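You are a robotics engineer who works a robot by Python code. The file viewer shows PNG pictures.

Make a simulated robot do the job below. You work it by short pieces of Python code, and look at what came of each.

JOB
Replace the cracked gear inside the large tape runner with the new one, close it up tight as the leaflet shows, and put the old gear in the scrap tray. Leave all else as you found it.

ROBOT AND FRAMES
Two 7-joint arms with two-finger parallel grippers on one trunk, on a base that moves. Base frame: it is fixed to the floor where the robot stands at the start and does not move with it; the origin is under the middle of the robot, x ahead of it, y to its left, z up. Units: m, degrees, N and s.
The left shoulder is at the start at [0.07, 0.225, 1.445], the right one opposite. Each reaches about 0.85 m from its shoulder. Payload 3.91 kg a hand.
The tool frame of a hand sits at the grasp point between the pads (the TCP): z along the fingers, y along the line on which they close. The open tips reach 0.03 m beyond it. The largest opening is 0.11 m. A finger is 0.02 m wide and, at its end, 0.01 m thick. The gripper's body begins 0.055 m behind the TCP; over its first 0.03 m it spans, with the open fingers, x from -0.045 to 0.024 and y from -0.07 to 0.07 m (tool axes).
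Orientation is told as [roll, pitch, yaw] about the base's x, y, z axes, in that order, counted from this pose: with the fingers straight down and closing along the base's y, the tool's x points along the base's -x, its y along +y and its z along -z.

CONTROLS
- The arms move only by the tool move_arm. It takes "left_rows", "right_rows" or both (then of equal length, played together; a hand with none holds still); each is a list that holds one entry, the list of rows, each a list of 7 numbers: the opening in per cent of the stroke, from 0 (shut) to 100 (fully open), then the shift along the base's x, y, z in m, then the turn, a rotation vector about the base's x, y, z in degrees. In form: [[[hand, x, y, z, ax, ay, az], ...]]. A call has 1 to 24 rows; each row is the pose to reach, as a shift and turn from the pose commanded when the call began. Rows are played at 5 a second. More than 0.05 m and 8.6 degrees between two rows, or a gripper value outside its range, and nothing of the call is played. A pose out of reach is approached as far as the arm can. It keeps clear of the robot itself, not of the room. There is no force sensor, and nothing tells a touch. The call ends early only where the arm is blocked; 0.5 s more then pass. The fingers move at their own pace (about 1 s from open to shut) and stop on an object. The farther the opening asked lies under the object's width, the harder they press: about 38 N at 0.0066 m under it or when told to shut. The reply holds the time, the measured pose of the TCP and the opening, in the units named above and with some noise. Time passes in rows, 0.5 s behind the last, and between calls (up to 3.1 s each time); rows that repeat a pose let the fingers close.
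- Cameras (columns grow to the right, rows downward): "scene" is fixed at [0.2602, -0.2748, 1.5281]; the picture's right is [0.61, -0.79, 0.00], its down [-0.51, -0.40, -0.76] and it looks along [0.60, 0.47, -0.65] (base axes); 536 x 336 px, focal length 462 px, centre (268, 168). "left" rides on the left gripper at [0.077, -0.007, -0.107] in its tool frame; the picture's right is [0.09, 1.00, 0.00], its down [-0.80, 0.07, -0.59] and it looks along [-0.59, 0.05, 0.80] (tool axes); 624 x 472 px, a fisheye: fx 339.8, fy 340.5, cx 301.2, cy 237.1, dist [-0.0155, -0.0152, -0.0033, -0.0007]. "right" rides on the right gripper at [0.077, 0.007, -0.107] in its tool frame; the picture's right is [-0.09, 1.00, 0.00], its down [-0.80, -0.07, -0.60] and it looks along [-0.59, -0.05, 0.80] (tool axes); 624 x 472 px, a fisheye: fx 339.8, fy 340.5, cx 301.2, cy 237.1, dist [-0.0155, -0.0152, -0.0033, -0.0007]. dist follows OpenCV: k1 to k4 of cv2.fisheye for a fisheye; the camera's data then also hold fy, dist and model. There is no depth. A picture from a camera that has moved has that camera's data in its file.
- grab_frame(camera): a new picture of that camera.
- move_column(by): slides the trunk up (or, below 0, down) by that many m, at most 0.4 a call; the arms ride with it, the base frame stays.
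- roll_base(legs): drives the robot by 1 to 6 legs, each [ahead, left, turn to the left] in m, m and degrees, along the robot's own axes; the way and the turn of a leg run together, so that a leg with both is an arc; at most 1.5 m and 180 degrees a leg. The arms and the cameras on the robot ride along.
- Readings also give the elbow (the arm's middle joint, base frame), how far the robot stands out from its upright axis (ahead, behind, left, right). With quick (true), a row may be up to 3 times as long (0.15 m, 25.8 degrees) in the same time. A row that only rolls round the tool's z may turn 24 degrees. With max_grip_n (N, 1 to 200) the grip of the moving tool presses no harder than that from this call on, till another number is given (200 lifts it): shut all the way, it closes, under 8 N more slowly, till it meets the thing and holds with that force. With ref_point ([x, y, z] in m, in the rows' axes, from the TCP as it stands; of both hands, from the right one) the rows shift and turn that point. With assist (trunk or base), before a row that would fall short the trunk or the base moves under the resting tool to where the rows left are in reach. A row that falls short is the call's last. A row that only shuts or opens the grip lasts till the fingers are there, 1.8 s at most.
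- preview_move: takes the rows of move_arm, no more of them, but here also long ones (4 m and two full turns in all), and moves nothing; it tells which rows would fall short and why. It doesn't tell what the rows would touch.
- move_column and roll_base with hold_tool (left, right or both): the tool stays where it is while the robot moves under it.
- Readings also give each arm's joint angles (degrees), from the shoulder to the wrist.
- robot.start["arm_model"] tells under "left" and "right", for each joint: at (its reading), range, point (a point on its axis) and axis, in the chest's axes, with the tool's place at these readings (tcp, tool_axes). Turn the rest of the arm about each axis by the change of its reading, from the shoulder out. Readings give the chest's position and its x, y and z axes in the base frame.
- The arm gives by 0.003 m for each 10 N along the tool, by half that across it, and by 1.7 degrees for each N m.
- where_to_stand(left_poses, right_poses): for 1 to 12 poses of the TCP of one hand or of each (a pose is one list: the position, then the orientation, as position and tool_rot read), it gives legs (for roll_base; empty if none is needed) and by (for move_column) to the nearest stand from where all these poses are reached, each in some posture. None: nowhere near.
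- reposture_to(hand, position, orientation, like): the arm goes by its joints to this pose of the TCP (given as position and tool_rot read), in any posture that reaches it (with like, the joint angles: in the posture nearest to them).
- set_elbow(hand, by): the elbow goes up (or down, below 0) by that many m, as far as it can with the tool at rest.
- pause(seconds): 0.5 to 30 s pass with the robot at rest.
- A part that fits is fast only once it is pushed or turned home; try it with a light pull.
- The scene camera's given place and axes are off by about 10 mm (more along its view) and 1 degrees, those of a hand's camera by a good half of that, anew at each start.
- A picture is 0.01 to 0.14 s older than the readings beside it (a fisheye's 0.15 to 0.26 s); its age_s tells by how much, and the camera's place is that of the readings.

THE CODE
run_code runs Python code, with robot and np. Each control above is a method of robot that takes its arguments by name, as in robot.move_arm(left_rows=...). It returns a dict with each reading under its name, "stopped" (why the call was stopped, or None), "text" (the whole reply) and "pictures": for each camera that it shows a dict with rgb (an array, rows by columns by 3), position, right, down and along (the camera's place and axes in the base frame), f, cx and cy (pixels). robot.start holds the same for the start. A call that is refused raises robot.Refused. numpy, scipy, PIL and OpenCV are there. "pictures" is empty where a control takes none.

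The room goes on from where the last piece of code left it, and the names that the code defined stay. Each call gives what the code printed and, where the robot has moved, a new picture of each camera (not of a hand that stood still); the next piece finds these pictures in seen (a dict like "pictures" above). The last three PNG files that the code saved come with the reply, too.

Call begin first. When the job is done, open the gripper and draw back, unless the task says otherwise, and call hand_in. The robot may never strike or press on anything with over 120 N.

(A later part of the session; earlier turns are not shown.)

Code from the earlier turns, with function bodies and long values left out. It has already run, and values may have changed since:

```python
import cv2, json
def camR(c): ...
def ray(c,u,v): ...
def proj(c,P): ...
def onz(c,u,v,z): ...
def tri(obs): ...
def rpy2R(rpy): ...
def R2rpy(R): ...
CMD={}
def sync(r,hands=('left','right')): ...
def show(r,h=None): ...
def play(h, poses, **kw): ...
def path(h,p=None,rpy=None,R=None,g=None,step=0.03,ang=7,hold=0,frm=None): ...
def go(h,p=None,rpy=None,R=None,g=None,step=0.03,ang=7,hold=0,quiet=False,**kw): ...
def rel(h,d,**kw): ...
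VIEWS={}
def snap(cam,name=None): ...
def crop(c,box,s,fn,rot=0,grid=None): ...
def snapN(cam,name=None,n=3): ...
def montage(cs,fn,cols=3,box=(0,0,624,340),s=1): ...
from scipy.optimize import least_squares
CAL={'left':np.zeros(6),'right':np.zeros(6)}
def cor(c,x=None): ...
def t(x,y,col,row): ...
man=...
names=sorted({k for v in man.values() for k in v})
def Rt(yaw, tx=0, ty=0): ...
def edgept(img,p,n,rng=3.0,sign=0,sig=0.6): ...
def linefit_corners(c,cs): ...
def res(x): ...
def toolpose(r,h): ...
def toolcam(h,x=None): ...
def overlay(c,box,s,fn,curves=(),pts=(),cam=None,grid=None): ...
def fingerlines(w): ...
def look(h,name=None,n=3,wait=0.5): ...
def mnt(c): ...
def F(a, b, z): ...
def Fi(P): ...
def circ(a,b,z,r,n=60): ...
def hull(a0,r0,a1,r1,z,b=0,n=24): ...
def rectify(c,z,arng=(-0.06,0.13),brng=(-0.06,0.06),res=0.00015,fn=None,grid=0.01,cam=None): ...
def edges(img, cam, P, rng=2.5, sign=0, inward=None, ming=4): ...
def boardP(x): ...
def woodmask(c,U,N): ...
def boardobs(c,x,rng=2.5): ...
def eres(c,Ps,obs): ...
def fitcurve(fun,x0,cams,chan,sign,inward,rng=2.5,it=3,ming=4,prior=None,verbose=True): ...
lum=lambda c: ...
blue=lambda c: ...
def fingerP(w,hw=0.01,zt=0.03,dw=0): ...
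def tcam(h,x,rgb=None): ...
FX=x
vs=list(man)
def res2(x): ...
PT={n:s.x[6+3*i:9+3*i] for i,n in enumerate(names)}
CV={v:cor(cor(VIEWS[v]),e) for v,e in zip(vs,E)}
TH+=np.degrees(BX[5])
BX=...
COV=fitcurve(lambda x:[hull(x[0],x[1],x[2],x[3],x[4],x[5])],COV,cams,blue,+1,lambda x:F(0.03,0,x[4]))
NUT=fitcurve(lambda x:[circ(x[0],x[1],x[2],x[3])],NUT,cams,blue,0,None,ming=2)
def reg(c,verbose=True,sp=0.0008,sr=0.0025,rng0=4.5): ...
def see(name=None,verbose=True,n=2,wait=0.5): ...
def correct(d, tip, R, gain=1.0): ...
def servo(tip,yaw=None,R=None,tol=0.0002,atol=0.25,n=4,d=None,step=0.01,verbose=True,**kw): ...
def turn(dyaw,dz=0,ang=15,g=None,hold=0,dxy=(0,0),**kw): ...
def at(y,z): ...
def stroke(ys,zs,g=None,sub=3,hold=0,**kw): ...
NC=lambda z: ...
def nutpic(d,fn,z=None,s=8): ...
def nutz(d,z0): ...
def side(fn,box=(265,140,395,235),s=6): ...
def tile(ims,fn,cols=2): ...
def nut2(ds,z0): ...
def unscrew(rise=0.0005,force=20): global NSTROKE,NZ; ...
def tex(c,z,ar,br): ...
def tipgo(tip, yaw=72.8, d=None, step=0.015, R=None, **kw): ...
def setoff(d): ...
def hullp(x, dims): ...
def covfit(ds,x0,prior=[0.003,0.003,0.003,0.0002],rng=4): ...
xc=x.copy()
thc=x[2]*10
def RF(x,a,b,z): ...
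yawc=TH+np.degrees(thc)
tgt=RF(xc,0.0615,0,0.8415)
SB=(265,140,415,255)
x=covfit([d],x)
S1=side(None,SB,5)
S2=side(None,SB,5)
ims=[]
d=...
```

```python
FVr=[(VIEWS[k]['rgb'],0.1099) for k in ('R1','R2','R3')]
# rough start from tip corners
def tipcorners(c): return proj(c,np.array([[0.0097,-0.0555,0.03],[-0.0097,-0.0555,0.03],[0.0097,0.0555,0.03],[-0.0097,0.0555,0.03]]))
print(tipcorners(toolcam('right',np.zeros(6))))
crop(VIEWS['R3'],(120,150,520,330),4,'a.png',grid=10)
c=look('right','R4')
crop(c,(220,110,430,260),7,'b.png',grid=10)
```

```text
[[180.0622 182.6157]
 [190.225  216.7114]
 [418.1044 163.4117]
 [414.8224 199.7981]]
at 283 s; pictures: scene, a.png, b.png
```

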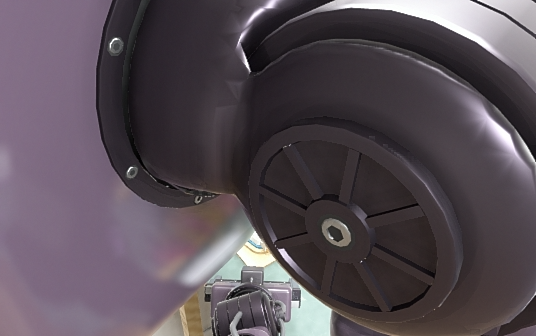

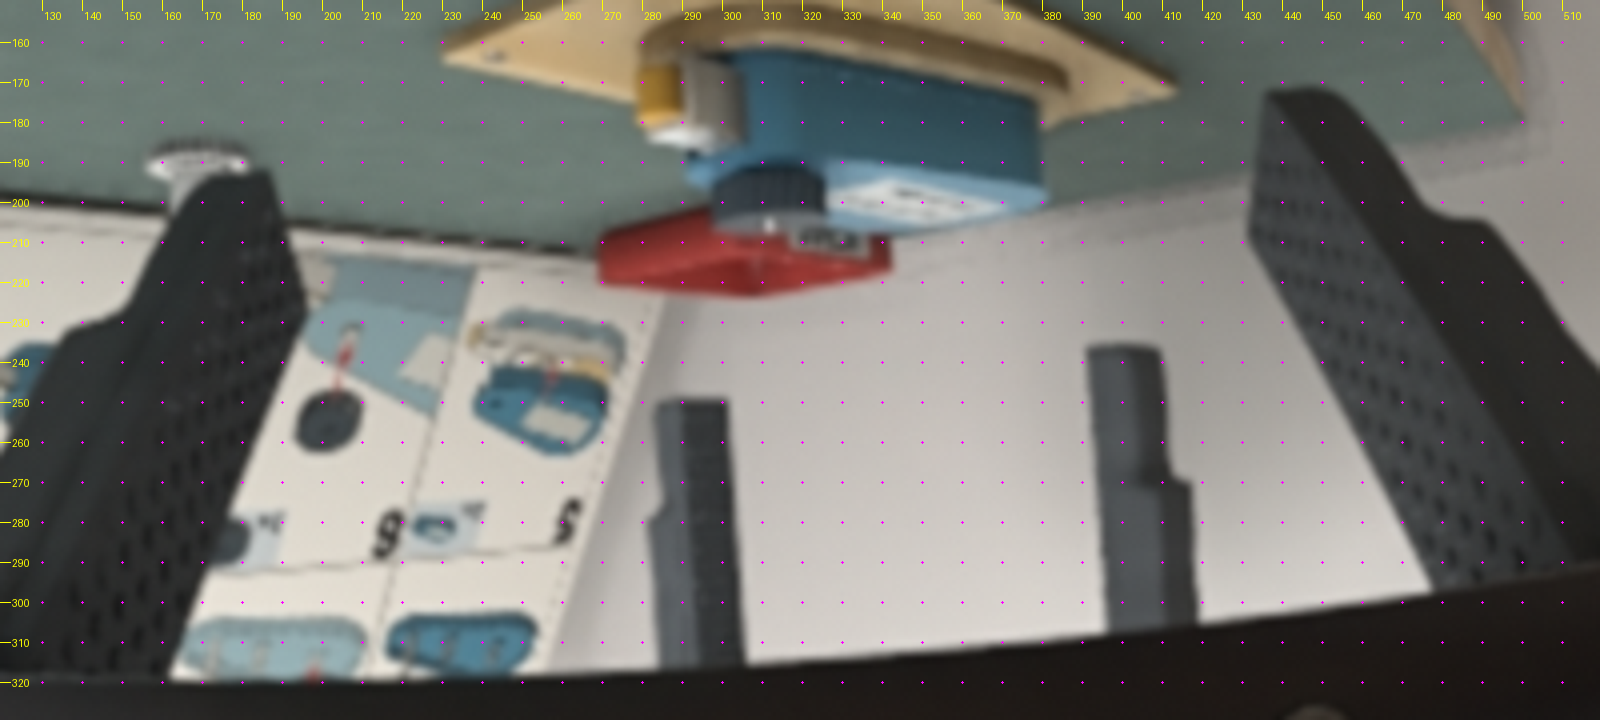

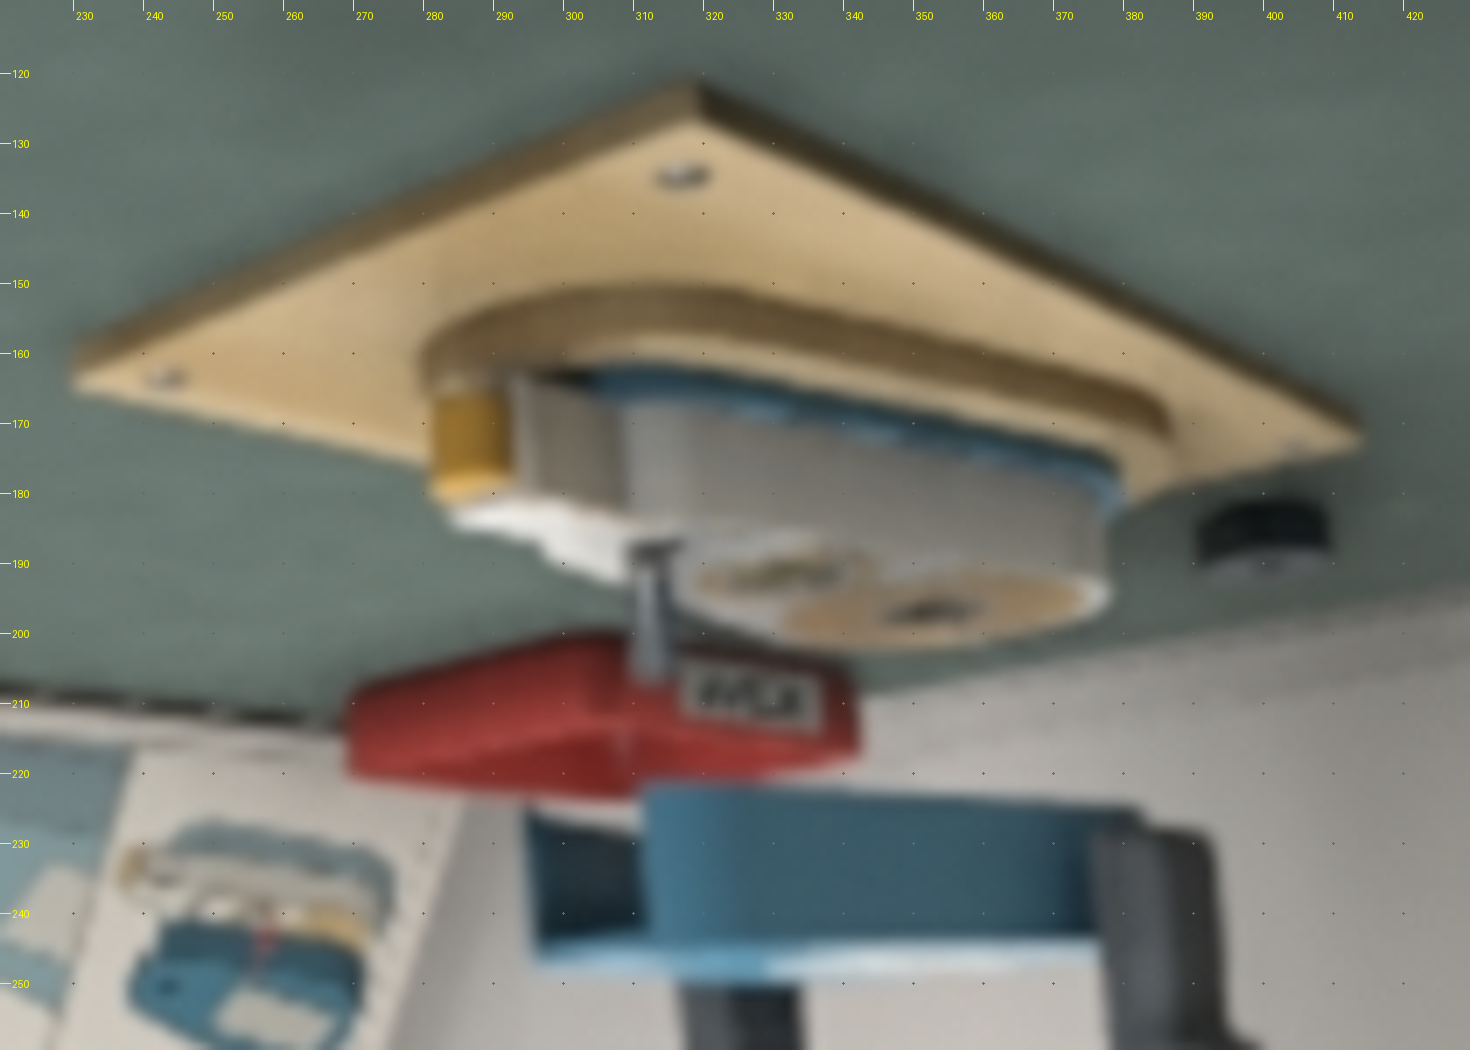

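```python
obs=np.array([[186.8,192],[196.5,227],[436,172],[431.5,208.5]])
R3=VIEWS['R3'];R4=VIEWS['R4']
bc=F(np.array([BX[0],BX[0],BX[1]]),np.array([BX[2],BX[3],BX[3]]),BX[4]);bo=np.array([[229.5,164.5],[318.5,126.5],[415,172.5]])
s=least_squares(lambda x:np.r_[(tipcorners(toolcam('right',x))-obs).ravel(),(proj(cor(R4,x),bc)-bo).ravel()/1.5,x[:3]/0.01,x[3:]/0.02],np.zeros(6),x_scale=0.001)
print(s.x[:3]*1000,np.degrees(s.x[3:]),np.round(s.fun,1));CAL['right']=s.x
def regR(c,verbose=False):
    c0=cor(c);e=np.zeros(6);Ps=boardP(BX);img=c['rgb'][...,0].astype(float)
    for it in range(3):
        cc=cor(c0,e);o=[]
        for k,P in enumerate(Ps):
            I,U,N=edges(img,cc,P,3.5 if it==0 else 1.5,+1,F(0.036,0,BX[4]),6)
            if k in (0,3) and len(I):
                m=woodmask(cc,U,N);I,U,N=I[m],U[m],N[m]
            o.append((I,U,N))
        s=least_squares(lambda e:np.r_[eres(cor(c0,e),Ps,o)/0.4,e[:3]/0.0015,e[3:]/0.004],e,x_scale=0.001,loss='soft_l1');e=s.x
    d=cor(c0,e)
    if verbose: print([len(a[0]) for a in o],eres(d,Ps,o).std(),e[:3]*1000,np.degrees(e[3:]))
    return d
dR=regR(R4,True)
x2=covfit([d],x+[0.001,-0.001,0,0.0473],prior=[0.003,0.003,0.003,0.002])
cur=[(P,'red') for P in boardP(BX)]+[(hullp(x2,COV[:4]),'red'),(hullp(x2-[0,0,0,0.018],COV[:4]),'yellow'),(F(0.0007,0.0007,np.linspace(0.85,0.8655,3)),'lime')]
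overlay(dR,(220,110,430,260),7,'b.png',curves=cur)
```

```text
[-5.5422 -5.5382  6.8139] [-0.1464 -0.1551  0.2612] [-0.3 -0.3  0.8 -0.  -0.1 -0.2 -0.1  0.4 -1.1  0.1  0.   0.1  0.8 -0.  -0.6 -0.6  0.7 -0.1 -0.1  0.2]
[12, 30, 18, 8] 0.1407763192506721 [-0.3587  0.5882 -0.306 ] [ 0.1158  0.1084 -0.084 ]
cover a,b,z [  1.75  -0.06 901.53] turn -0.82
at 283 s; pictures: b.png
```

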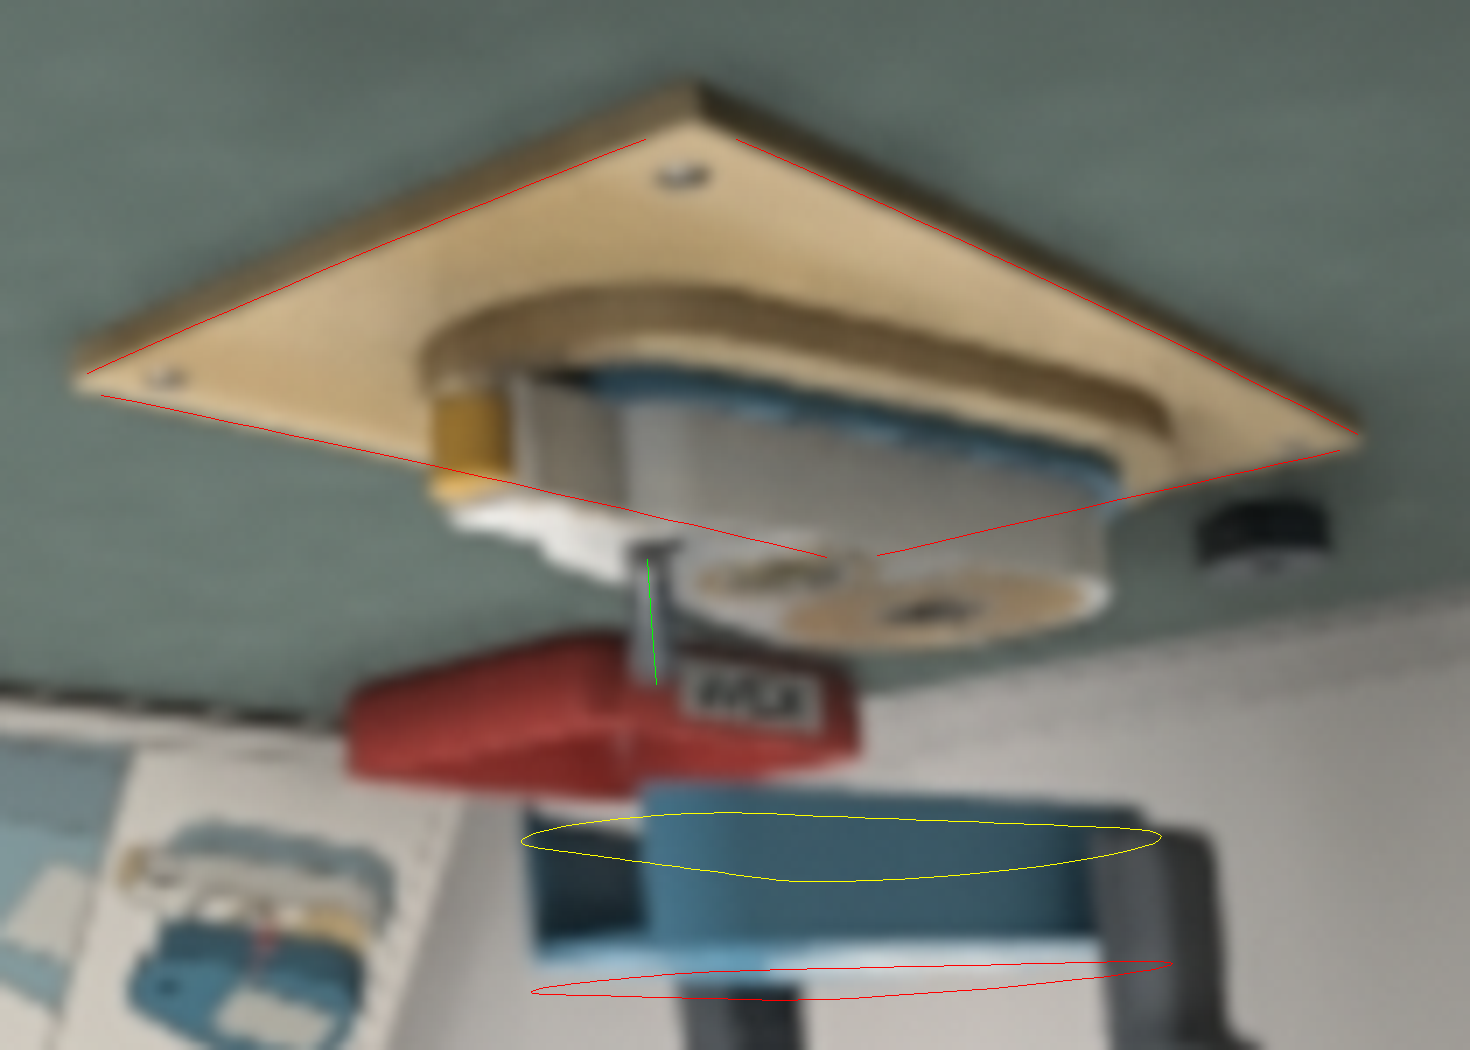

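```python
dR3=regR(R3,True)
def fingersW(p,R,w): return [(p+P@R.T,'cyan') for P in fingerlines(w)]
r3=R3['r'];p3,RR3=toolpose(r3,'left')
cur=[(P,'red') for P in boardP(BX)]+[(hull(*COV),'red'),(circ(*NUT),'lime')]+fingersW(p3,RR3,0.1098)
overlay(dR3,(220,110,430,290),6,'a.png',curves=cur)
c=look('right','R5');dR=regR(c,True);d=see()
cur=[(P,'red') for P in boardP(BX)]+[(hullp(x2,COV[:4]),'red')]+fingersW(d['vp'],d['vR'],d['w'])
overlay(dR,(220,110,430,290),6,'b.png',curves=cur)
```

```text
[11, 30, 18, 8] 0.14494924385674926 [-0.328   0.6835 -0.1695] [ 0.1209  0.1258 -0.0777]
[12, 30, 18, 8] 0.14037022550232267 [-0.4204  0.5958 -0.291 ] [ 0.122   0.1089 -0.0692]
n [18, 20, 0, 0] rms 0.11 tip(abz) [ 63.04  -0.56 887.87] rpy [-0.09  0.28 71.54] | read tip [ 62.5   0.7 887.7] [ 0.   0.2 71.4] w 0.0585
at 284 s; pictures: scene, a.png, b.png
```

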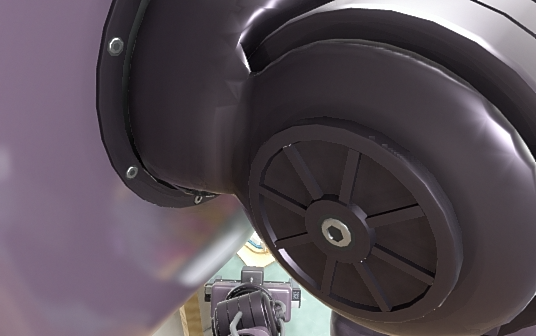

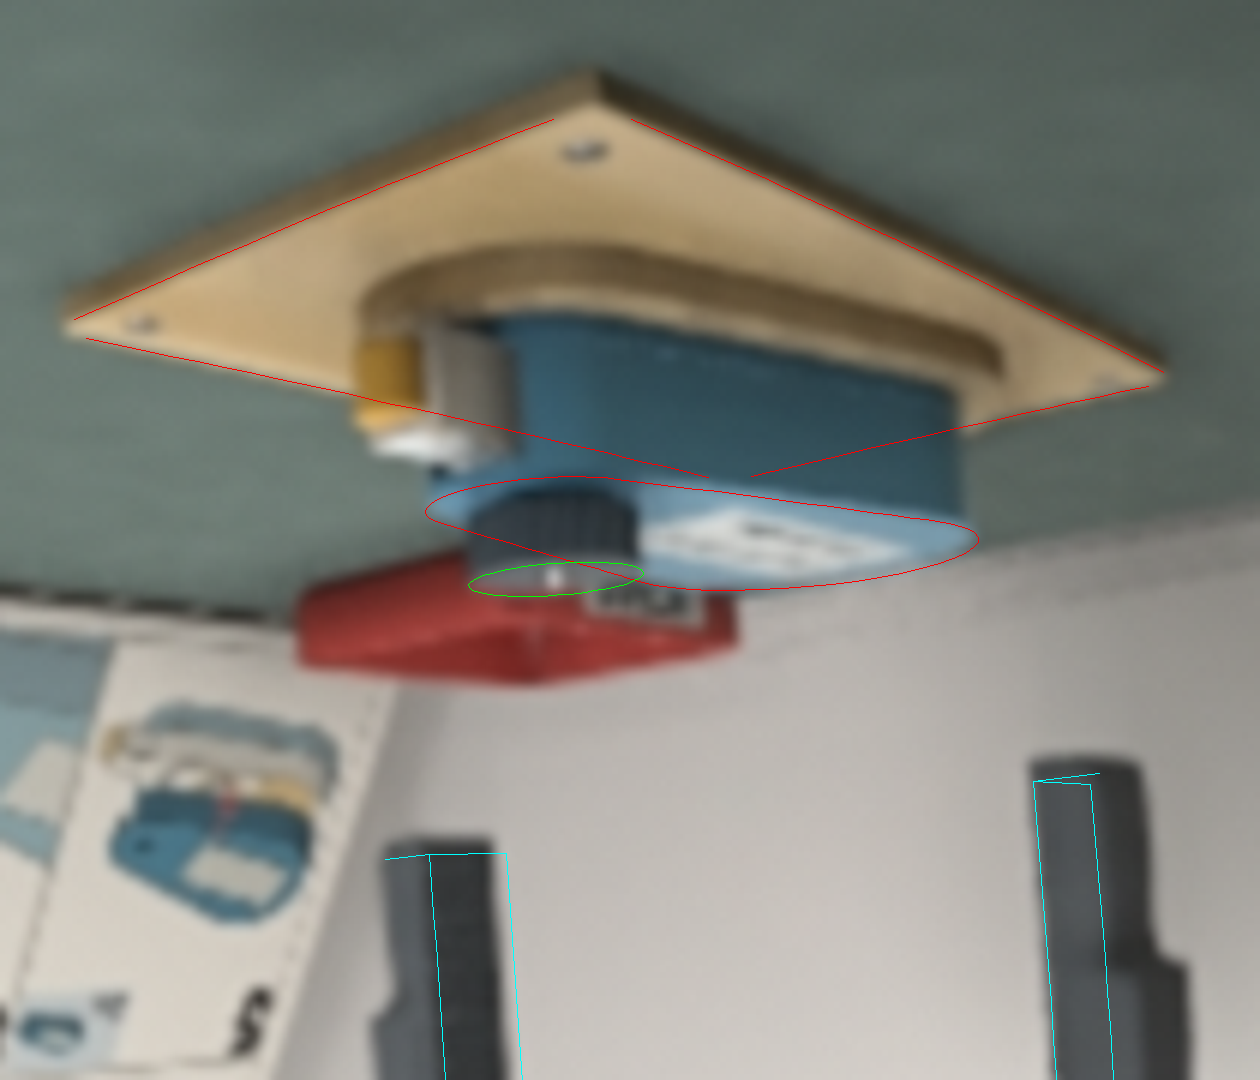

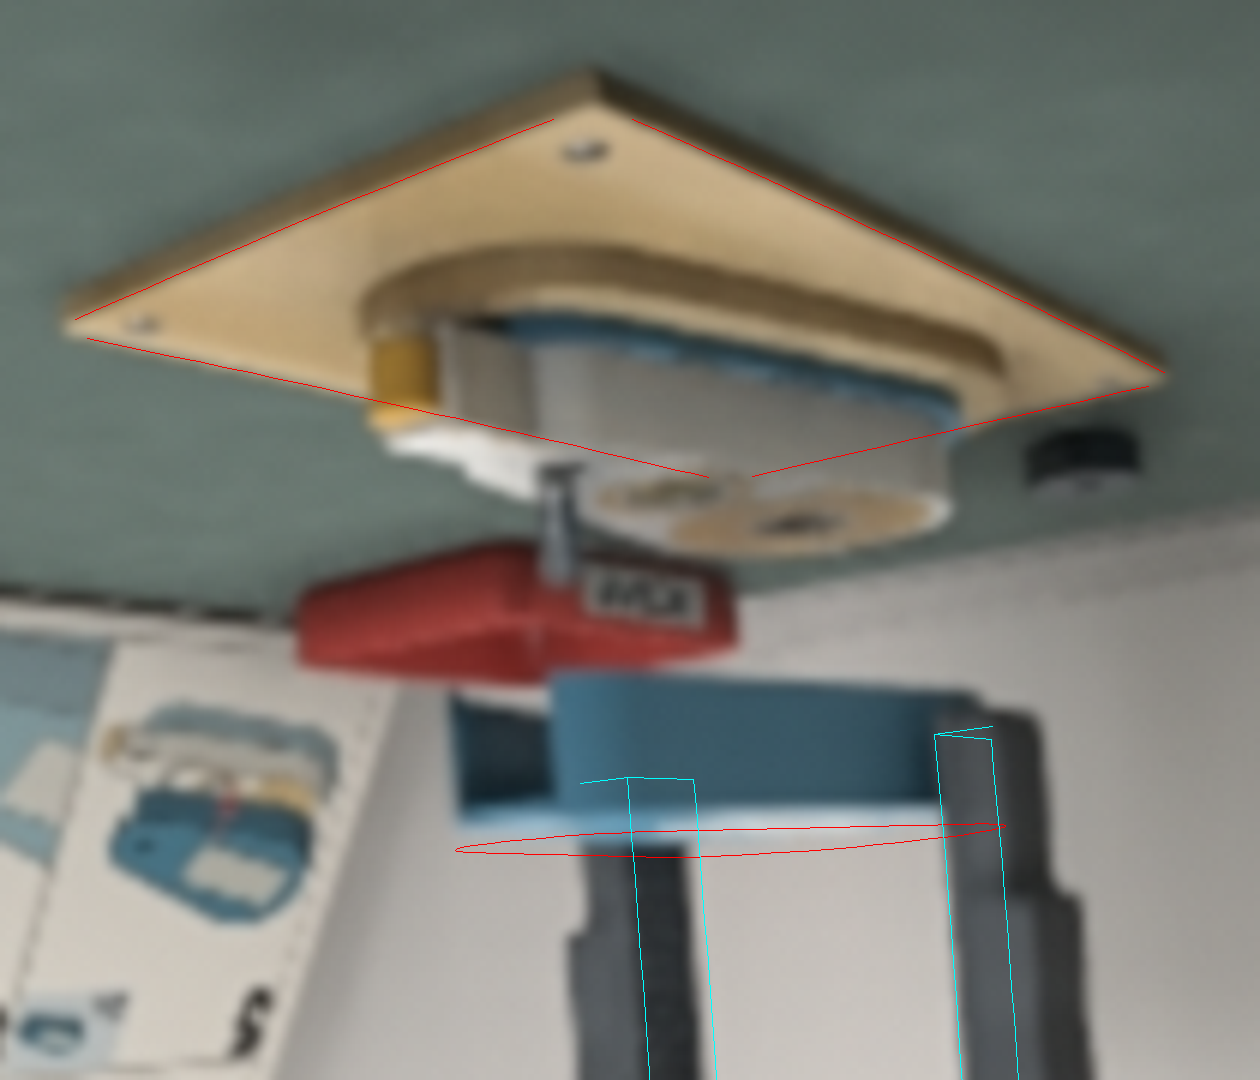

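```python
def uncor(d):
    # raw camera from a registered one: rebuild from stored raw data
    return d['raw']
# registered views lost their raw camera data; use the tool readings for them
extra=[k for k in VIEWS if 'tp' in VIEWS[k] and VIEWS[k].get('cam')=='left']
print(extra)
EV={k:(VIEWS[k] if 'vp' in VIEWS[k] else reg(VIEWS[k],False)) for k in extra}
obE={k:boardobs(EV[k],BX,2.0) for k in extra}
obA={v:boardobs(CV[v],BX,2.0) for v in CV}
def camfromtool(k,xt,woff,fs):
    c=dict(EV[k]);t_=toolcam('left',xt);c['position']=c['tp']+woff+c['tR']@t_['position'];c['right'],c['down'],c['along']=(c['tR']@camR(t_)).T
    c['f']=339.8*fs;c['fy']=340.5*fs;return c
FV=[(VIEWS[k]['rgb'],VIEWS[k]['w']) for k in ('G110','G70','G35')]+[(VIEWS[k]['rgb'],0.1098) for k in ('B3','B4','A4','A0')]
fobs=[[edges(rgb.astype(float).mean(2),tcam('left',FX[:6]),P,2,0,None,3) for P in fingerP(w,FX[6],0.03,FX[7])] for rgb,w in FV]
from scipy.sparse import lil_matrix
nN=len(names)
def unpack(x):
    return dict(cal=x[:6],xt=np.r_[x[6:9],x[3:6]],woff=x[9:12],fs=1+x[12],fing=x[13:17],bx=x[17:23],pts=x[23:23+3*nN].reshape(-1,3),E=x[23+3*nN:].reshape(-1,6))
def blocks(x,sf):
    u=unpack(x);out=[]
    for j,v in enumerate(vs):
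        e=u['E'][j];c=cor(cor(VIEWS[v],u['cal']),e);c['f']=339.8*u['fs'];c['fy']=340.5*u['fs'];o=[]
        for n,uv in man[v].items():
            w=0.2 if n in('TL','TR','BR','BL') else 0.5
            o+=list((proj(c,u['pts'][names.index(n)])-uv)/w)
        out.append(np.r_[o,eres(c,boardP(u['bx']),obA[v])/0.5,e[:3]/0.0005,e[3:]/0.002])
    for j,k in enumerate(extra):
        e=u['E'][len(vs)+j];c=cor(camfromtool(k,u['xt'],u['woff'],u['fs']),e)
        out.append(np.r_[eres(c,boardP(u['bx']),obE[k])/0.5,e[:3]/0.0006,e[3:]/0.002])
    tc=toolcam('left',u['xt']);tc['f']=339.8*u['fs'];tc['fy']=340.5*u['fs'];hw,dw,dz,dx=u['fing']
    fr=np.concatenate([eres(tc,[P+[dx,0,0] for P in fingerP(w,hw,0.03+dz,dw)],o) for (rgb,w),o in zip(FV,fobs)])
    out.append(np.r_[np.clip(fr,-0.8,0.8)/0.6,dz/0.002,dx/0.0003,x[12]/sf,(x[:3]-x[6:9])/0.003])
    return out
x0=np.r_[CAL['left'],FX[:3],0,0,0,0,FX[6],FX[7],0,0,BX,np.concatenate([PT[n] for n in names]),np.zeros(6*(len(vs)+len(extra)))]
bl=blocks(x0,1);sp=lil_matrix((sum(map(len,bl)),len(x0)));k=0
for j,b in enumerate(bl):
    sp[k:k+len(b),:23+3*nN]=1
    if j<len(bl)-1: sp[k:k+len(b),23+3*nN+6*j:29+3*nN+6*j]=1
    k+=len(b)
from scipy.optimize._numdiff import approx_derivative,group_columns
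grp=group_columns(sp)
SOL={}
for sf in (1e-5,0.02):
    x_=x0.copy();fun=lambda x:np.concatenate(blocks(x,sf))
    for it in range(4):
        J=approx_derivative(fun,x_,method='2-point',abs_step=1e-7,sparsity=(sp,grp)).toarray();r_=fun(x_)
        x_=x_-np.linalg.solve(J.T@J,J.T@r_)
    u=unpack(x_);sd=np.sqrt(np.diag(np.linalg.inv(J.T@J)));SOL[sf]=u
    print('sf',sf,'cost',np.sum(fun(x_)**2),'cal',u['cal']*1000,'xt',u['xt'][:3]*1000,'woff',u['woff']*1000,'fs',u['fs'],sd[12],'fing',u['fing']*1000,sd[13:17]*1000,'\n bx',u['bx']*1000,sd[17:23]*1000,'stud',u['pts'][names.index('stud')],'TL',u['pts'][names.index('TL')])
```

```text
['C0', 'C1', 'G110', 'G70', 'G35', 'n0', 'n1', 'n2', 'n3', 'n4', 'n5', 'nut_low', 'nut_up4', 'nut_up', 'nut_set', 'nut_rel', 'nut_table', 'cov0', 'cov1', 'cov_grip', 'cov_up4', 'cov_z851', 'cov_z858', 'cov_z868', 'cov_z888']
sf 1e-05 cost 560.3763030017197 cal [  2.4392  -2.0563  16.9263  -2.5496   7.4635 -17.2939] xt [ 1.6752 -2.4247 14.9334] woff [ 1.2133 -0.1373 -0.2347] fs 1.000000230506566 9.999759403603303e-06 fing [9.708  1.2904 0.744  0.2523] [0.0217 0.0781 1.6688 0.193 ] 
 bx [-48.77   121.0967 -49.625   50.126  823.6526  -1.009 ] [0.289  0.3004 0.2609 0.2366 0.7616 0.5747] stud [0.717  0.0753 0.8651] TL [0.7543 0.1518 0.8543]
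sf 0.02 cost 549.3403989828478 cal [  2.4427  -1.8781  15.9542  -1.7265   7.4052 -17.2827] xt [ 1.6825 -2.2549 14.1375] woff [ 1.2044 -0.1338 -0.2651] fs 1.0048134291700321 0.0014533655396178032 fing [9.7262 1.3408 0.6782 0.2397] [0.0224 0.0797 1.6732 0.1932] 
 bx [-48.6191 120.9524 -49.5327  50.0746 823.8208  -1.0246] [0.2924 0.3035 0.2624 0.2372 0.764  0.5739] stud [0.717  0.0753 0.8651] TL [0.7543 0.1517 0.8544]
at 284 s; pictures: none, as the robot has not moved
```

```python
u=SOL[1e-5]
CAL['left']=u['cal'];PT={n:u['pts'][i] for i,n in enumerate(names)};BX=u['bx'].copy()
CV={v:cor(cor(VIEWS[v]),u['E'][j]) for j,v in enumerate(vs)}
TH+=np.degrees(BX[5]);O=np.array([PT['stud'][0],PT['stud'][1],0]);BX[5]=0
for it in range(2):
    ob={v:boardobs(CV[v],BX) for v in CV}
    s=least_squares(lambda x:np.concatenate([eres(CV[v],boardP(x),ob[v]) for v in CV]),BX,x_scale=0.001,loss='soft_l1',f_scale=0.3);BX=s.x
print('TH',TH,O,BX*1000,s.fun.std())
cams=list(CV.values())
COV=fitcurve(lambda x:[hull(x[0],x[1],x[2],x[3],x[4],x[5])],COV,cams,blue,+1,lambda x:F(0.03,0,x[4]))
NUT=fitcurve(lambda x:[circ(x[0],x[1],x[2],x[3])],NUT,cams,blue,0,None,ming=2)
for n in names: print(n,Fi(PT[n])*1000)
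TCL=toolcam('left',u['xt']);TCL['position']=TCL['position']-np.array([u['fing'][3],0,u['fing'][2]]);print(TCL['position'])
WOFF=u['woff']
bc=F(np.array([BX[0],BX[0],BX[1]]),np.array([BX[2],BX[3],BX[3]]),BX[4])
s=least_squares(lambda x:np.r_[(tipcorners(toolcam('right',x))-obs).ravel()/3,(proj(cor(R4,x),bc)-bo).ravel(),x[:3]/0.01,x[3:]/0.02],CAL['right'],x_scale=0.001);CAL['right']=s.x;print(s.x*1000)
c=look('right','R5');dR=regR(c,True);d=see()
x2=covfit([d],x2,prior=[0.003,0.003,0.003,0.002])
cur=[(P,'red') for P in boardP(BX)]+[(hullp(x2,COV[:4]),'red')]+fingersW(d['vp'],d['vR'],d['w'])
overlay(dR,(220,110,430,290),6,'b.png',curves=cur)
dR3=regR(R3,True)
cur=[(P,'red') for P in boardP(BX)]+[(hull(*COV),'red'),(circ(*NUT),'lime')]+fingersW(p3+WOFF,RR3,0.1098)
overlay(dR3,(220,110,430,290),6,'a.png',curves=cur)
```

```text
TH 72.75145533963078 [0.717  0.0753 0.    ] [-49.0406 120.813  -49.7402  50.0206 823.6554   0.2225] 0.13540377180575572
fit [ -2.0836  16.1431  65.8989  29.5547 854.2228   0.1569] n 893 med 0.13492905538292652
fit [ -0.0125   0.1846 864.7849  12.2227] n 593 med 0.24568839701988357
BL [ 84.0697  13.3197 854.2374]
BR [ 27.8192  13.2927 854.3077]
TL [ 84.1182 -12.9918 854.293 ]
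TR [ 27.8181 -12.9254 854.32  ]
gear [ -50.9284 -159.6223  837.7718]
sNf [-40.4643 -41.0251 823.2467]
sNn [-40.2844  41.0947 823.19  ]
sTf [111.8673 -41.02   823.5827]
sTn [111.8287  40.7673 824.0528]
stud [  0.       0.     865.0935]
[ 0.0691 -0.0039 -0.0917]
[-5.4702 -5.4966  6.3308 -4.8285 -2.3871  3.5168]
[12, 30, 18, 8] 0.13926685187773227 [0.0224 0.7784 2.4676] [0.2945 0.0461 0.0089]
n [18, 20, 0, 0] rms 0.10 tip(abz) [ 63.57  -0.5  886.38] rpy [-0.1   0.18 71.52] | read tip [ 62.2   0.6 887.7] [ 0.   0.2 71.4] w 0.0585
cover a,b,z [  2.15   0.41 900.53] turn -0.83
[11, 30, 18, 8] 0.15671083565215949 [0.0588 0.8463 2.6071] [ 0.2901  0.0736 -0.0014]
at 285 s; pictures: scene, b.png, a.png
```

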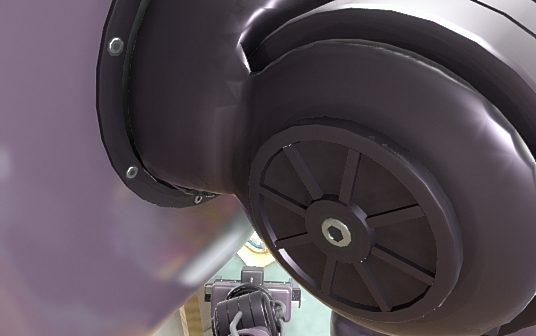

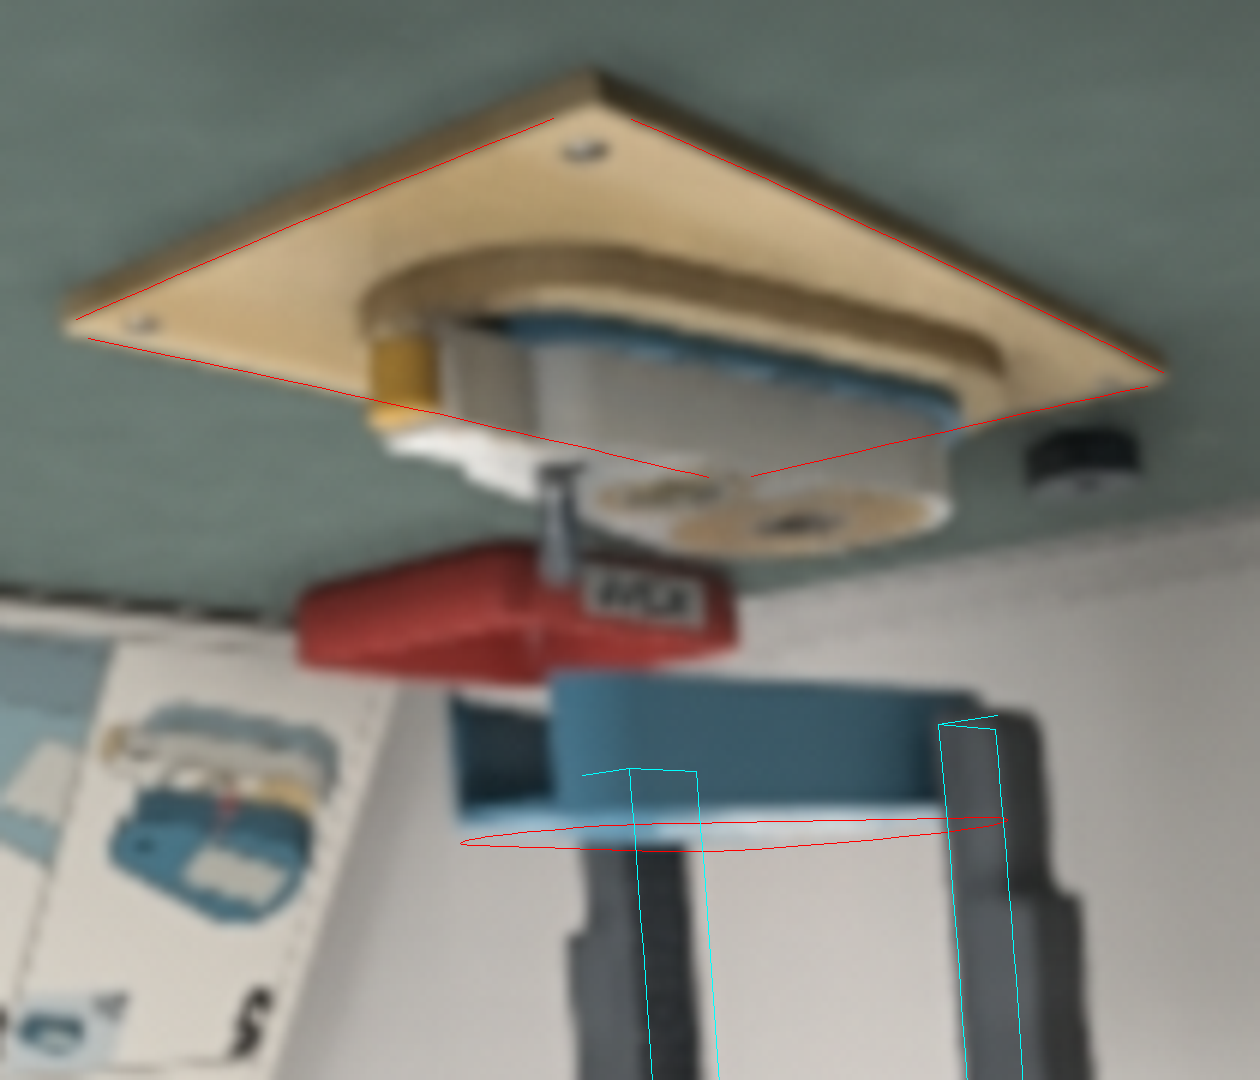

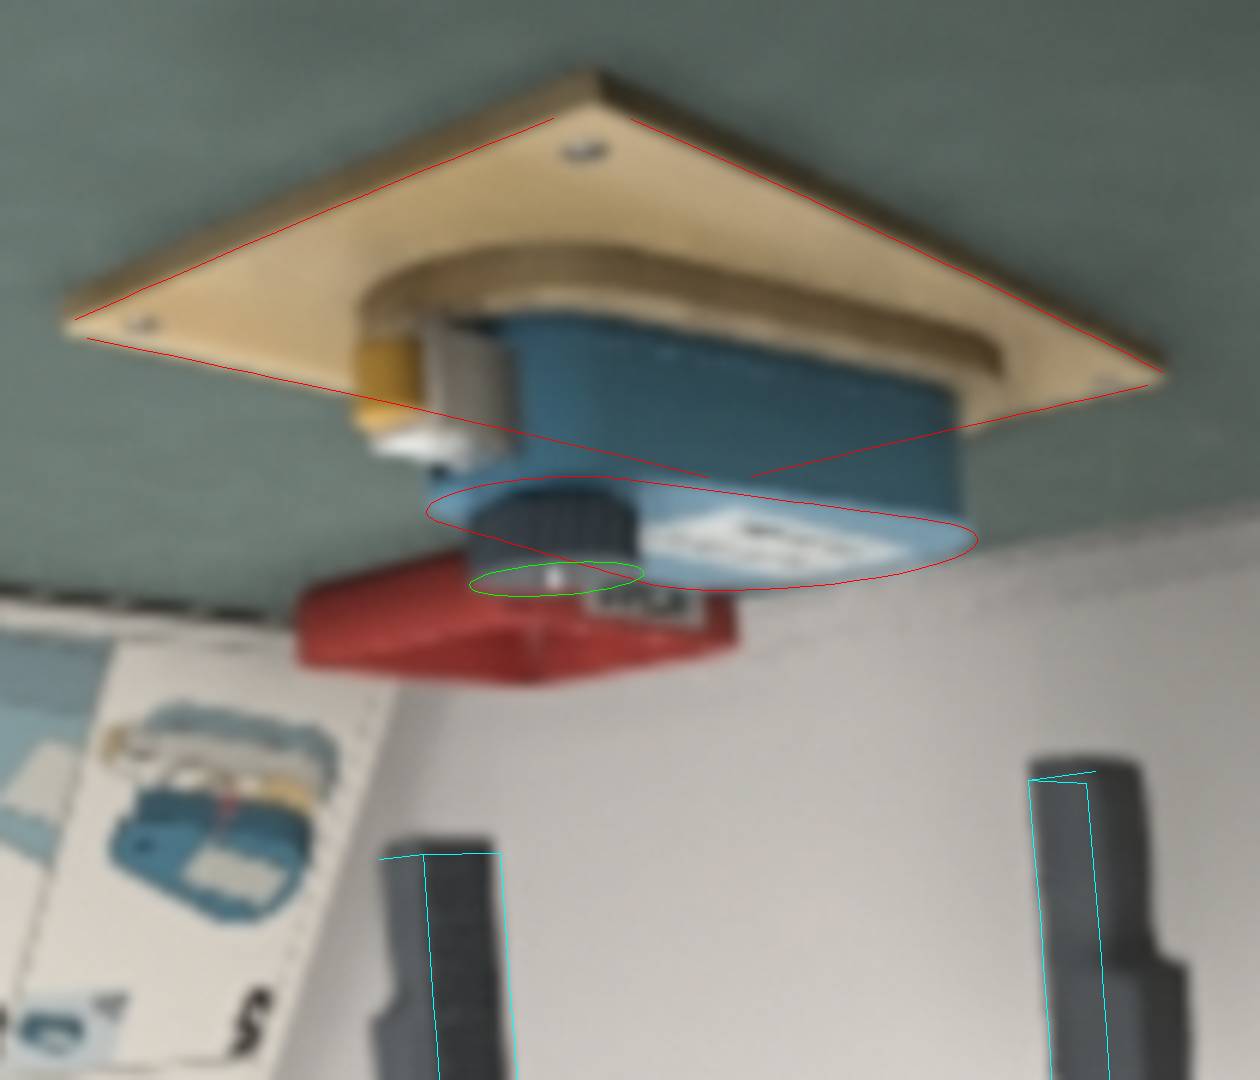

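```python
ZT=0.8177
setoff(d)
tipgo(F(0.081,-0.108,0.888),71.53,step=0.015)
tipgo(F(0.081,-0.108,0.829),71.53,step=0.008,hold=1);d=see();setoff(d)
x3=covfit([d],[0.0195,-0.1068,x2[2],0.843],prior=[0.003,0.003,0.003,0.002])
side('a.png',(200,130,400,255),6)
```

```text
n [19, 5, 0, 14] rms 0.09 tip(abz) [  77.81 -108.61  828.79] rpy [-0.13  0.18 71.44] | read tip [  79.2 -106.3  829.4] [ 0.   0.2 71.4] w 0.0585
cover a,b,z [  16.9  -107.38  842.49] turn -1.16
at 290 s; pictures: scene, left, a.png
```

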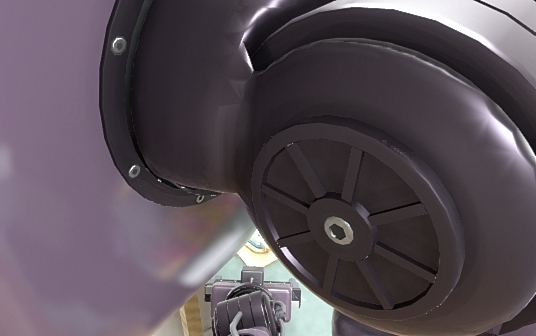

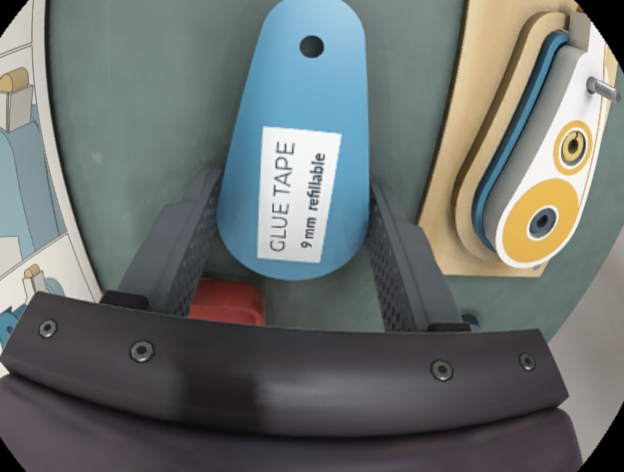

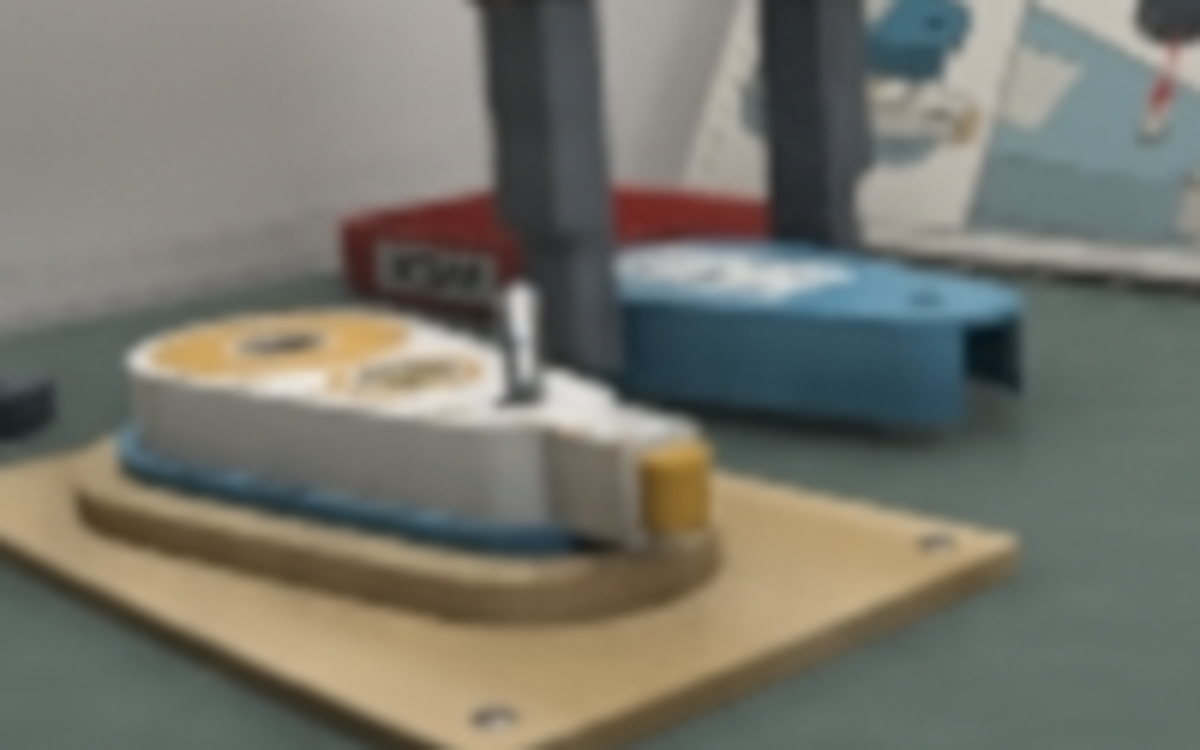

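```python
def shift(c0,c1,box):
    u0,v0,u1,v1=box
    a=c0['rgb'][v0:v1,u0:u1].astype(np.float32).mean(2);b=c1['rgb'][v0:v1,u0:u1].astype(np.float32).mean(2)
    W=np.eye(2,3,dtype=np.float32)
    try: cc,W=cv2.findTransformECC(a,b,W,cv2.MOTION_TRANSLATION,(3,100,1e-6),None,3)
    except Exception as e: return None
    return np.round([W[0,2],W[1,2],cc],2)
d0=d
for dz in (0.004,0.002,0.0015,0.001):
    rel('left',[0,0,-dz],step=0.001,quiet=True);d=see()
    sh=shift(d0,d,(290,30,335,65));print(sh,shift(d0,d,(250,200,340,270)))
    if abs(sh[1])>0.3: break
side('a.png',(200,130,400,255),6)
```

```text
n [19, 4, 0, 14] rms 0.30 tip(abz) [  77.45 -108.91  825.56] rpy [-0.23  0.23 71.43] | read tip [  78.6 -106.9  825.6] [ 0.   0.2 71.4] w 0.0585
[ 0.01 -0.02  1.  ] [0. 0. 1.]
n [17, 1, 0, 14] rms 0.10 tip(abz) [  78.68 -108.63  823.06] rpy [-0.22  0.32 71.45] | read tip [  78.6 -107.5  824.7] [ 0.   0.2 71.4] w 0.0584
[ 0.03 -0.02  1.  ] [0.01 0.02 1.  ]
n [18, 1, 0, 14] rms 0.11 tip(abz) [  78.66 -108.67  823.09] rpy [-0.23  0.27 71.47] | read tip [  78.6 -107.6  824.7] [-0.1  0.2 71.4] w 0.0584
[0.06 0.01 1.  ] [0.   0.02 1.  ]
n [18, 1, 0, 14] rms 0.11 tip(abz) [  78.65 -108.74  823.12] rpy [-0.22  0.22 71.5 ] | read tip [  78.7 -107.5  824.6] [-0.   0.1 71.5] w 0.0584
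[0.08 0.05 1.  ] [0.03 0.01 1.  ]
at 295 s; pictures: scene, left, a.png
```

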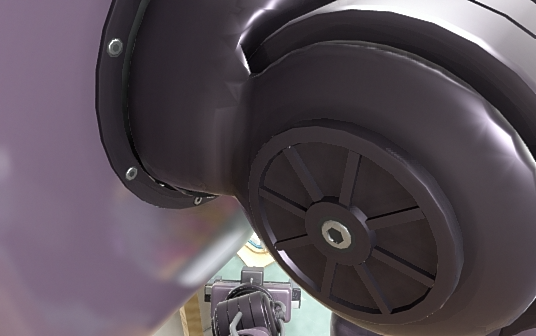

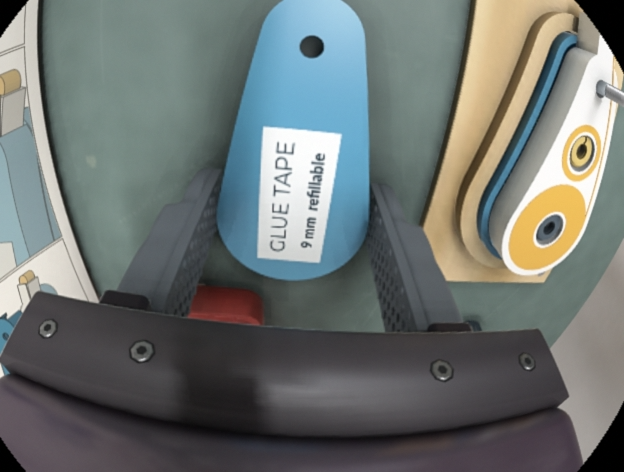

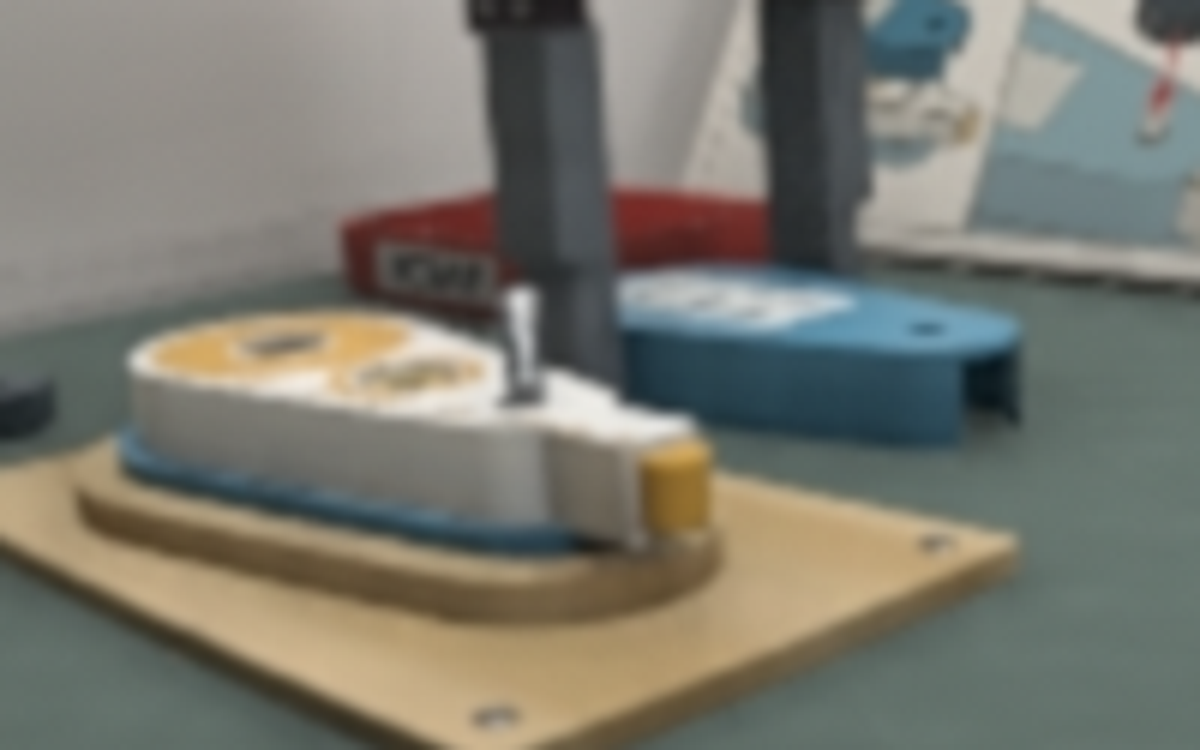

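```python
rel('left',[0,0,0.0022],step=0.001,quiet=True);d=see('cov_set')
go('left',g=68,hold=4,quiet=True);d=see('cov_rel');print(shift(d0,d,(290,30,335,65)),shift(d0,d,(250,200,340,270)))
COVSET=dict(cmd=[CMD['left'][0].copy(),CMD['left'][1].copy()],tip=d['tip'])
setoff(d)
tipgo(F(0.0786,-0.1087,0.885),71.5,step=0.01)
go('left',g=100,quiet=True)
tipgo(F(0.04,0,0.885),72.75,hold=1);d=see('K0',n=4);setoff(d)
tipgo(F(0.035,-0.03,0.885),162.75,hold=1);see('K1',n=4)
tipgo(F(0.035,0.03,0.885),-17.25,hold=1);see('K2',n=4)
tipgo(F(0.085,0,0.885),72.75,hold=1);d=see('K3',n=4);setoff(d)
ims=[rectify(VIEWS[k],0.850,(-0.05,0.11),(-0.04,0.04),res=0.00018) for k in ('K0','K1','K2','K3')]
tile(ims,'a.png')
```

```text
n [18, 1, 0, 14] rms 0.12 tip(abz) [  78.92 -108.25  823.07] rpy [-0.22  0.23 71.42] | read tip [  79.  -107.1  824.6] [-0.1  0.1 71.4] w 0.0584
n [16, 2, 0, 11] rms 0.32 tip(abz) [  78.14 -108.15  822.49] rpy [-0.04  0.17 71.38] | read tip [  79.  -105.4  823.2] [ 0.   0.2 71.4] w 0.0744
[-0.55  0.63  1.  ] [-0.59  1.61  0.99]
n [29, 30, 0, 18] rms 0.13 tip(abz) [ 39.49   0.82 886.65] rpy [-0.1   0.26 72.46] | read tip [ 40.5   3.1 887.1] [ 0.   0.3 72.4] w 0.1096
n [30, 30, 13, 11] rms 0.24 tip(abz) [ 36.37 -31.33 883.97] rpy [ -0.32  -0.21 162.45] | read tip [ 35.9 -30.  884.8] [ -0.3  -0.3 162.4] w 0.1096
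!! time: 309.0
left_position: [0.7371, 0.1058, 0.9152]
left_tool_rot: [0.0, -0.1, -142.4]
left_grip_width: 0.1096
left_joint angles: [5.6, -9.3, -16.5, 78.6, 64.6, -82.0, 170.5]
left_elbow: [0.4184, 0.1457, 1.1526]
left hand out of reach, approached as far as the arm can: row 9 (row 9: the arm would meet the robot's body; short by 0.002 m and 7.0 degrees)
right_position: [0.5851, -0.0152, 0.9104]
right_tool_rot: [0.0, -48.2, 34.9]
right_grip_width: 0.1099
right_joint angles: [-3.9, 31.9, -76.3, 100.6, 32.1, -26.8, 18.8]
right_elbow: [0.3552, -0.3942, 1.1767]
left joints allow a turn about the tool's z of: [360.0, 0.0]
trunk travel left (down, up): [-0.94, 0.0]
robot x, y, heading: [0.2935, -0.0289, 0.3]
stands out: [0.523, 0.265, 0.287, 0.438]
chest position: [0.3009, -0.0305, 1.4439]
chest axes: [[1.0, 0.0014, -0.0022], [-0.0014, 1.0, 0.0006], [0.0022, -0.0006, 1.0]]
n [28, 30, 15, 14] rms 0.10 tip(abz) [ 36.41 -11.72 883.89] rpy [  -0.02   -0.13 -142.4 ] | read tip [ 35.3 -10.2 885.1] [  -0.    -0.1 -142.5] w 0.1096
n [20, 22, 0, 18] rms 0.13 tip(abz) [ 88.77  -2.55 884.16] rpy [ 0.01  0.3  72.65] | read tip [ 88.5  -2.2 885.2] [ 0.1  0.4 72.6] w 0.1096
at 315 s; pictures: scene, left, a.png
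```

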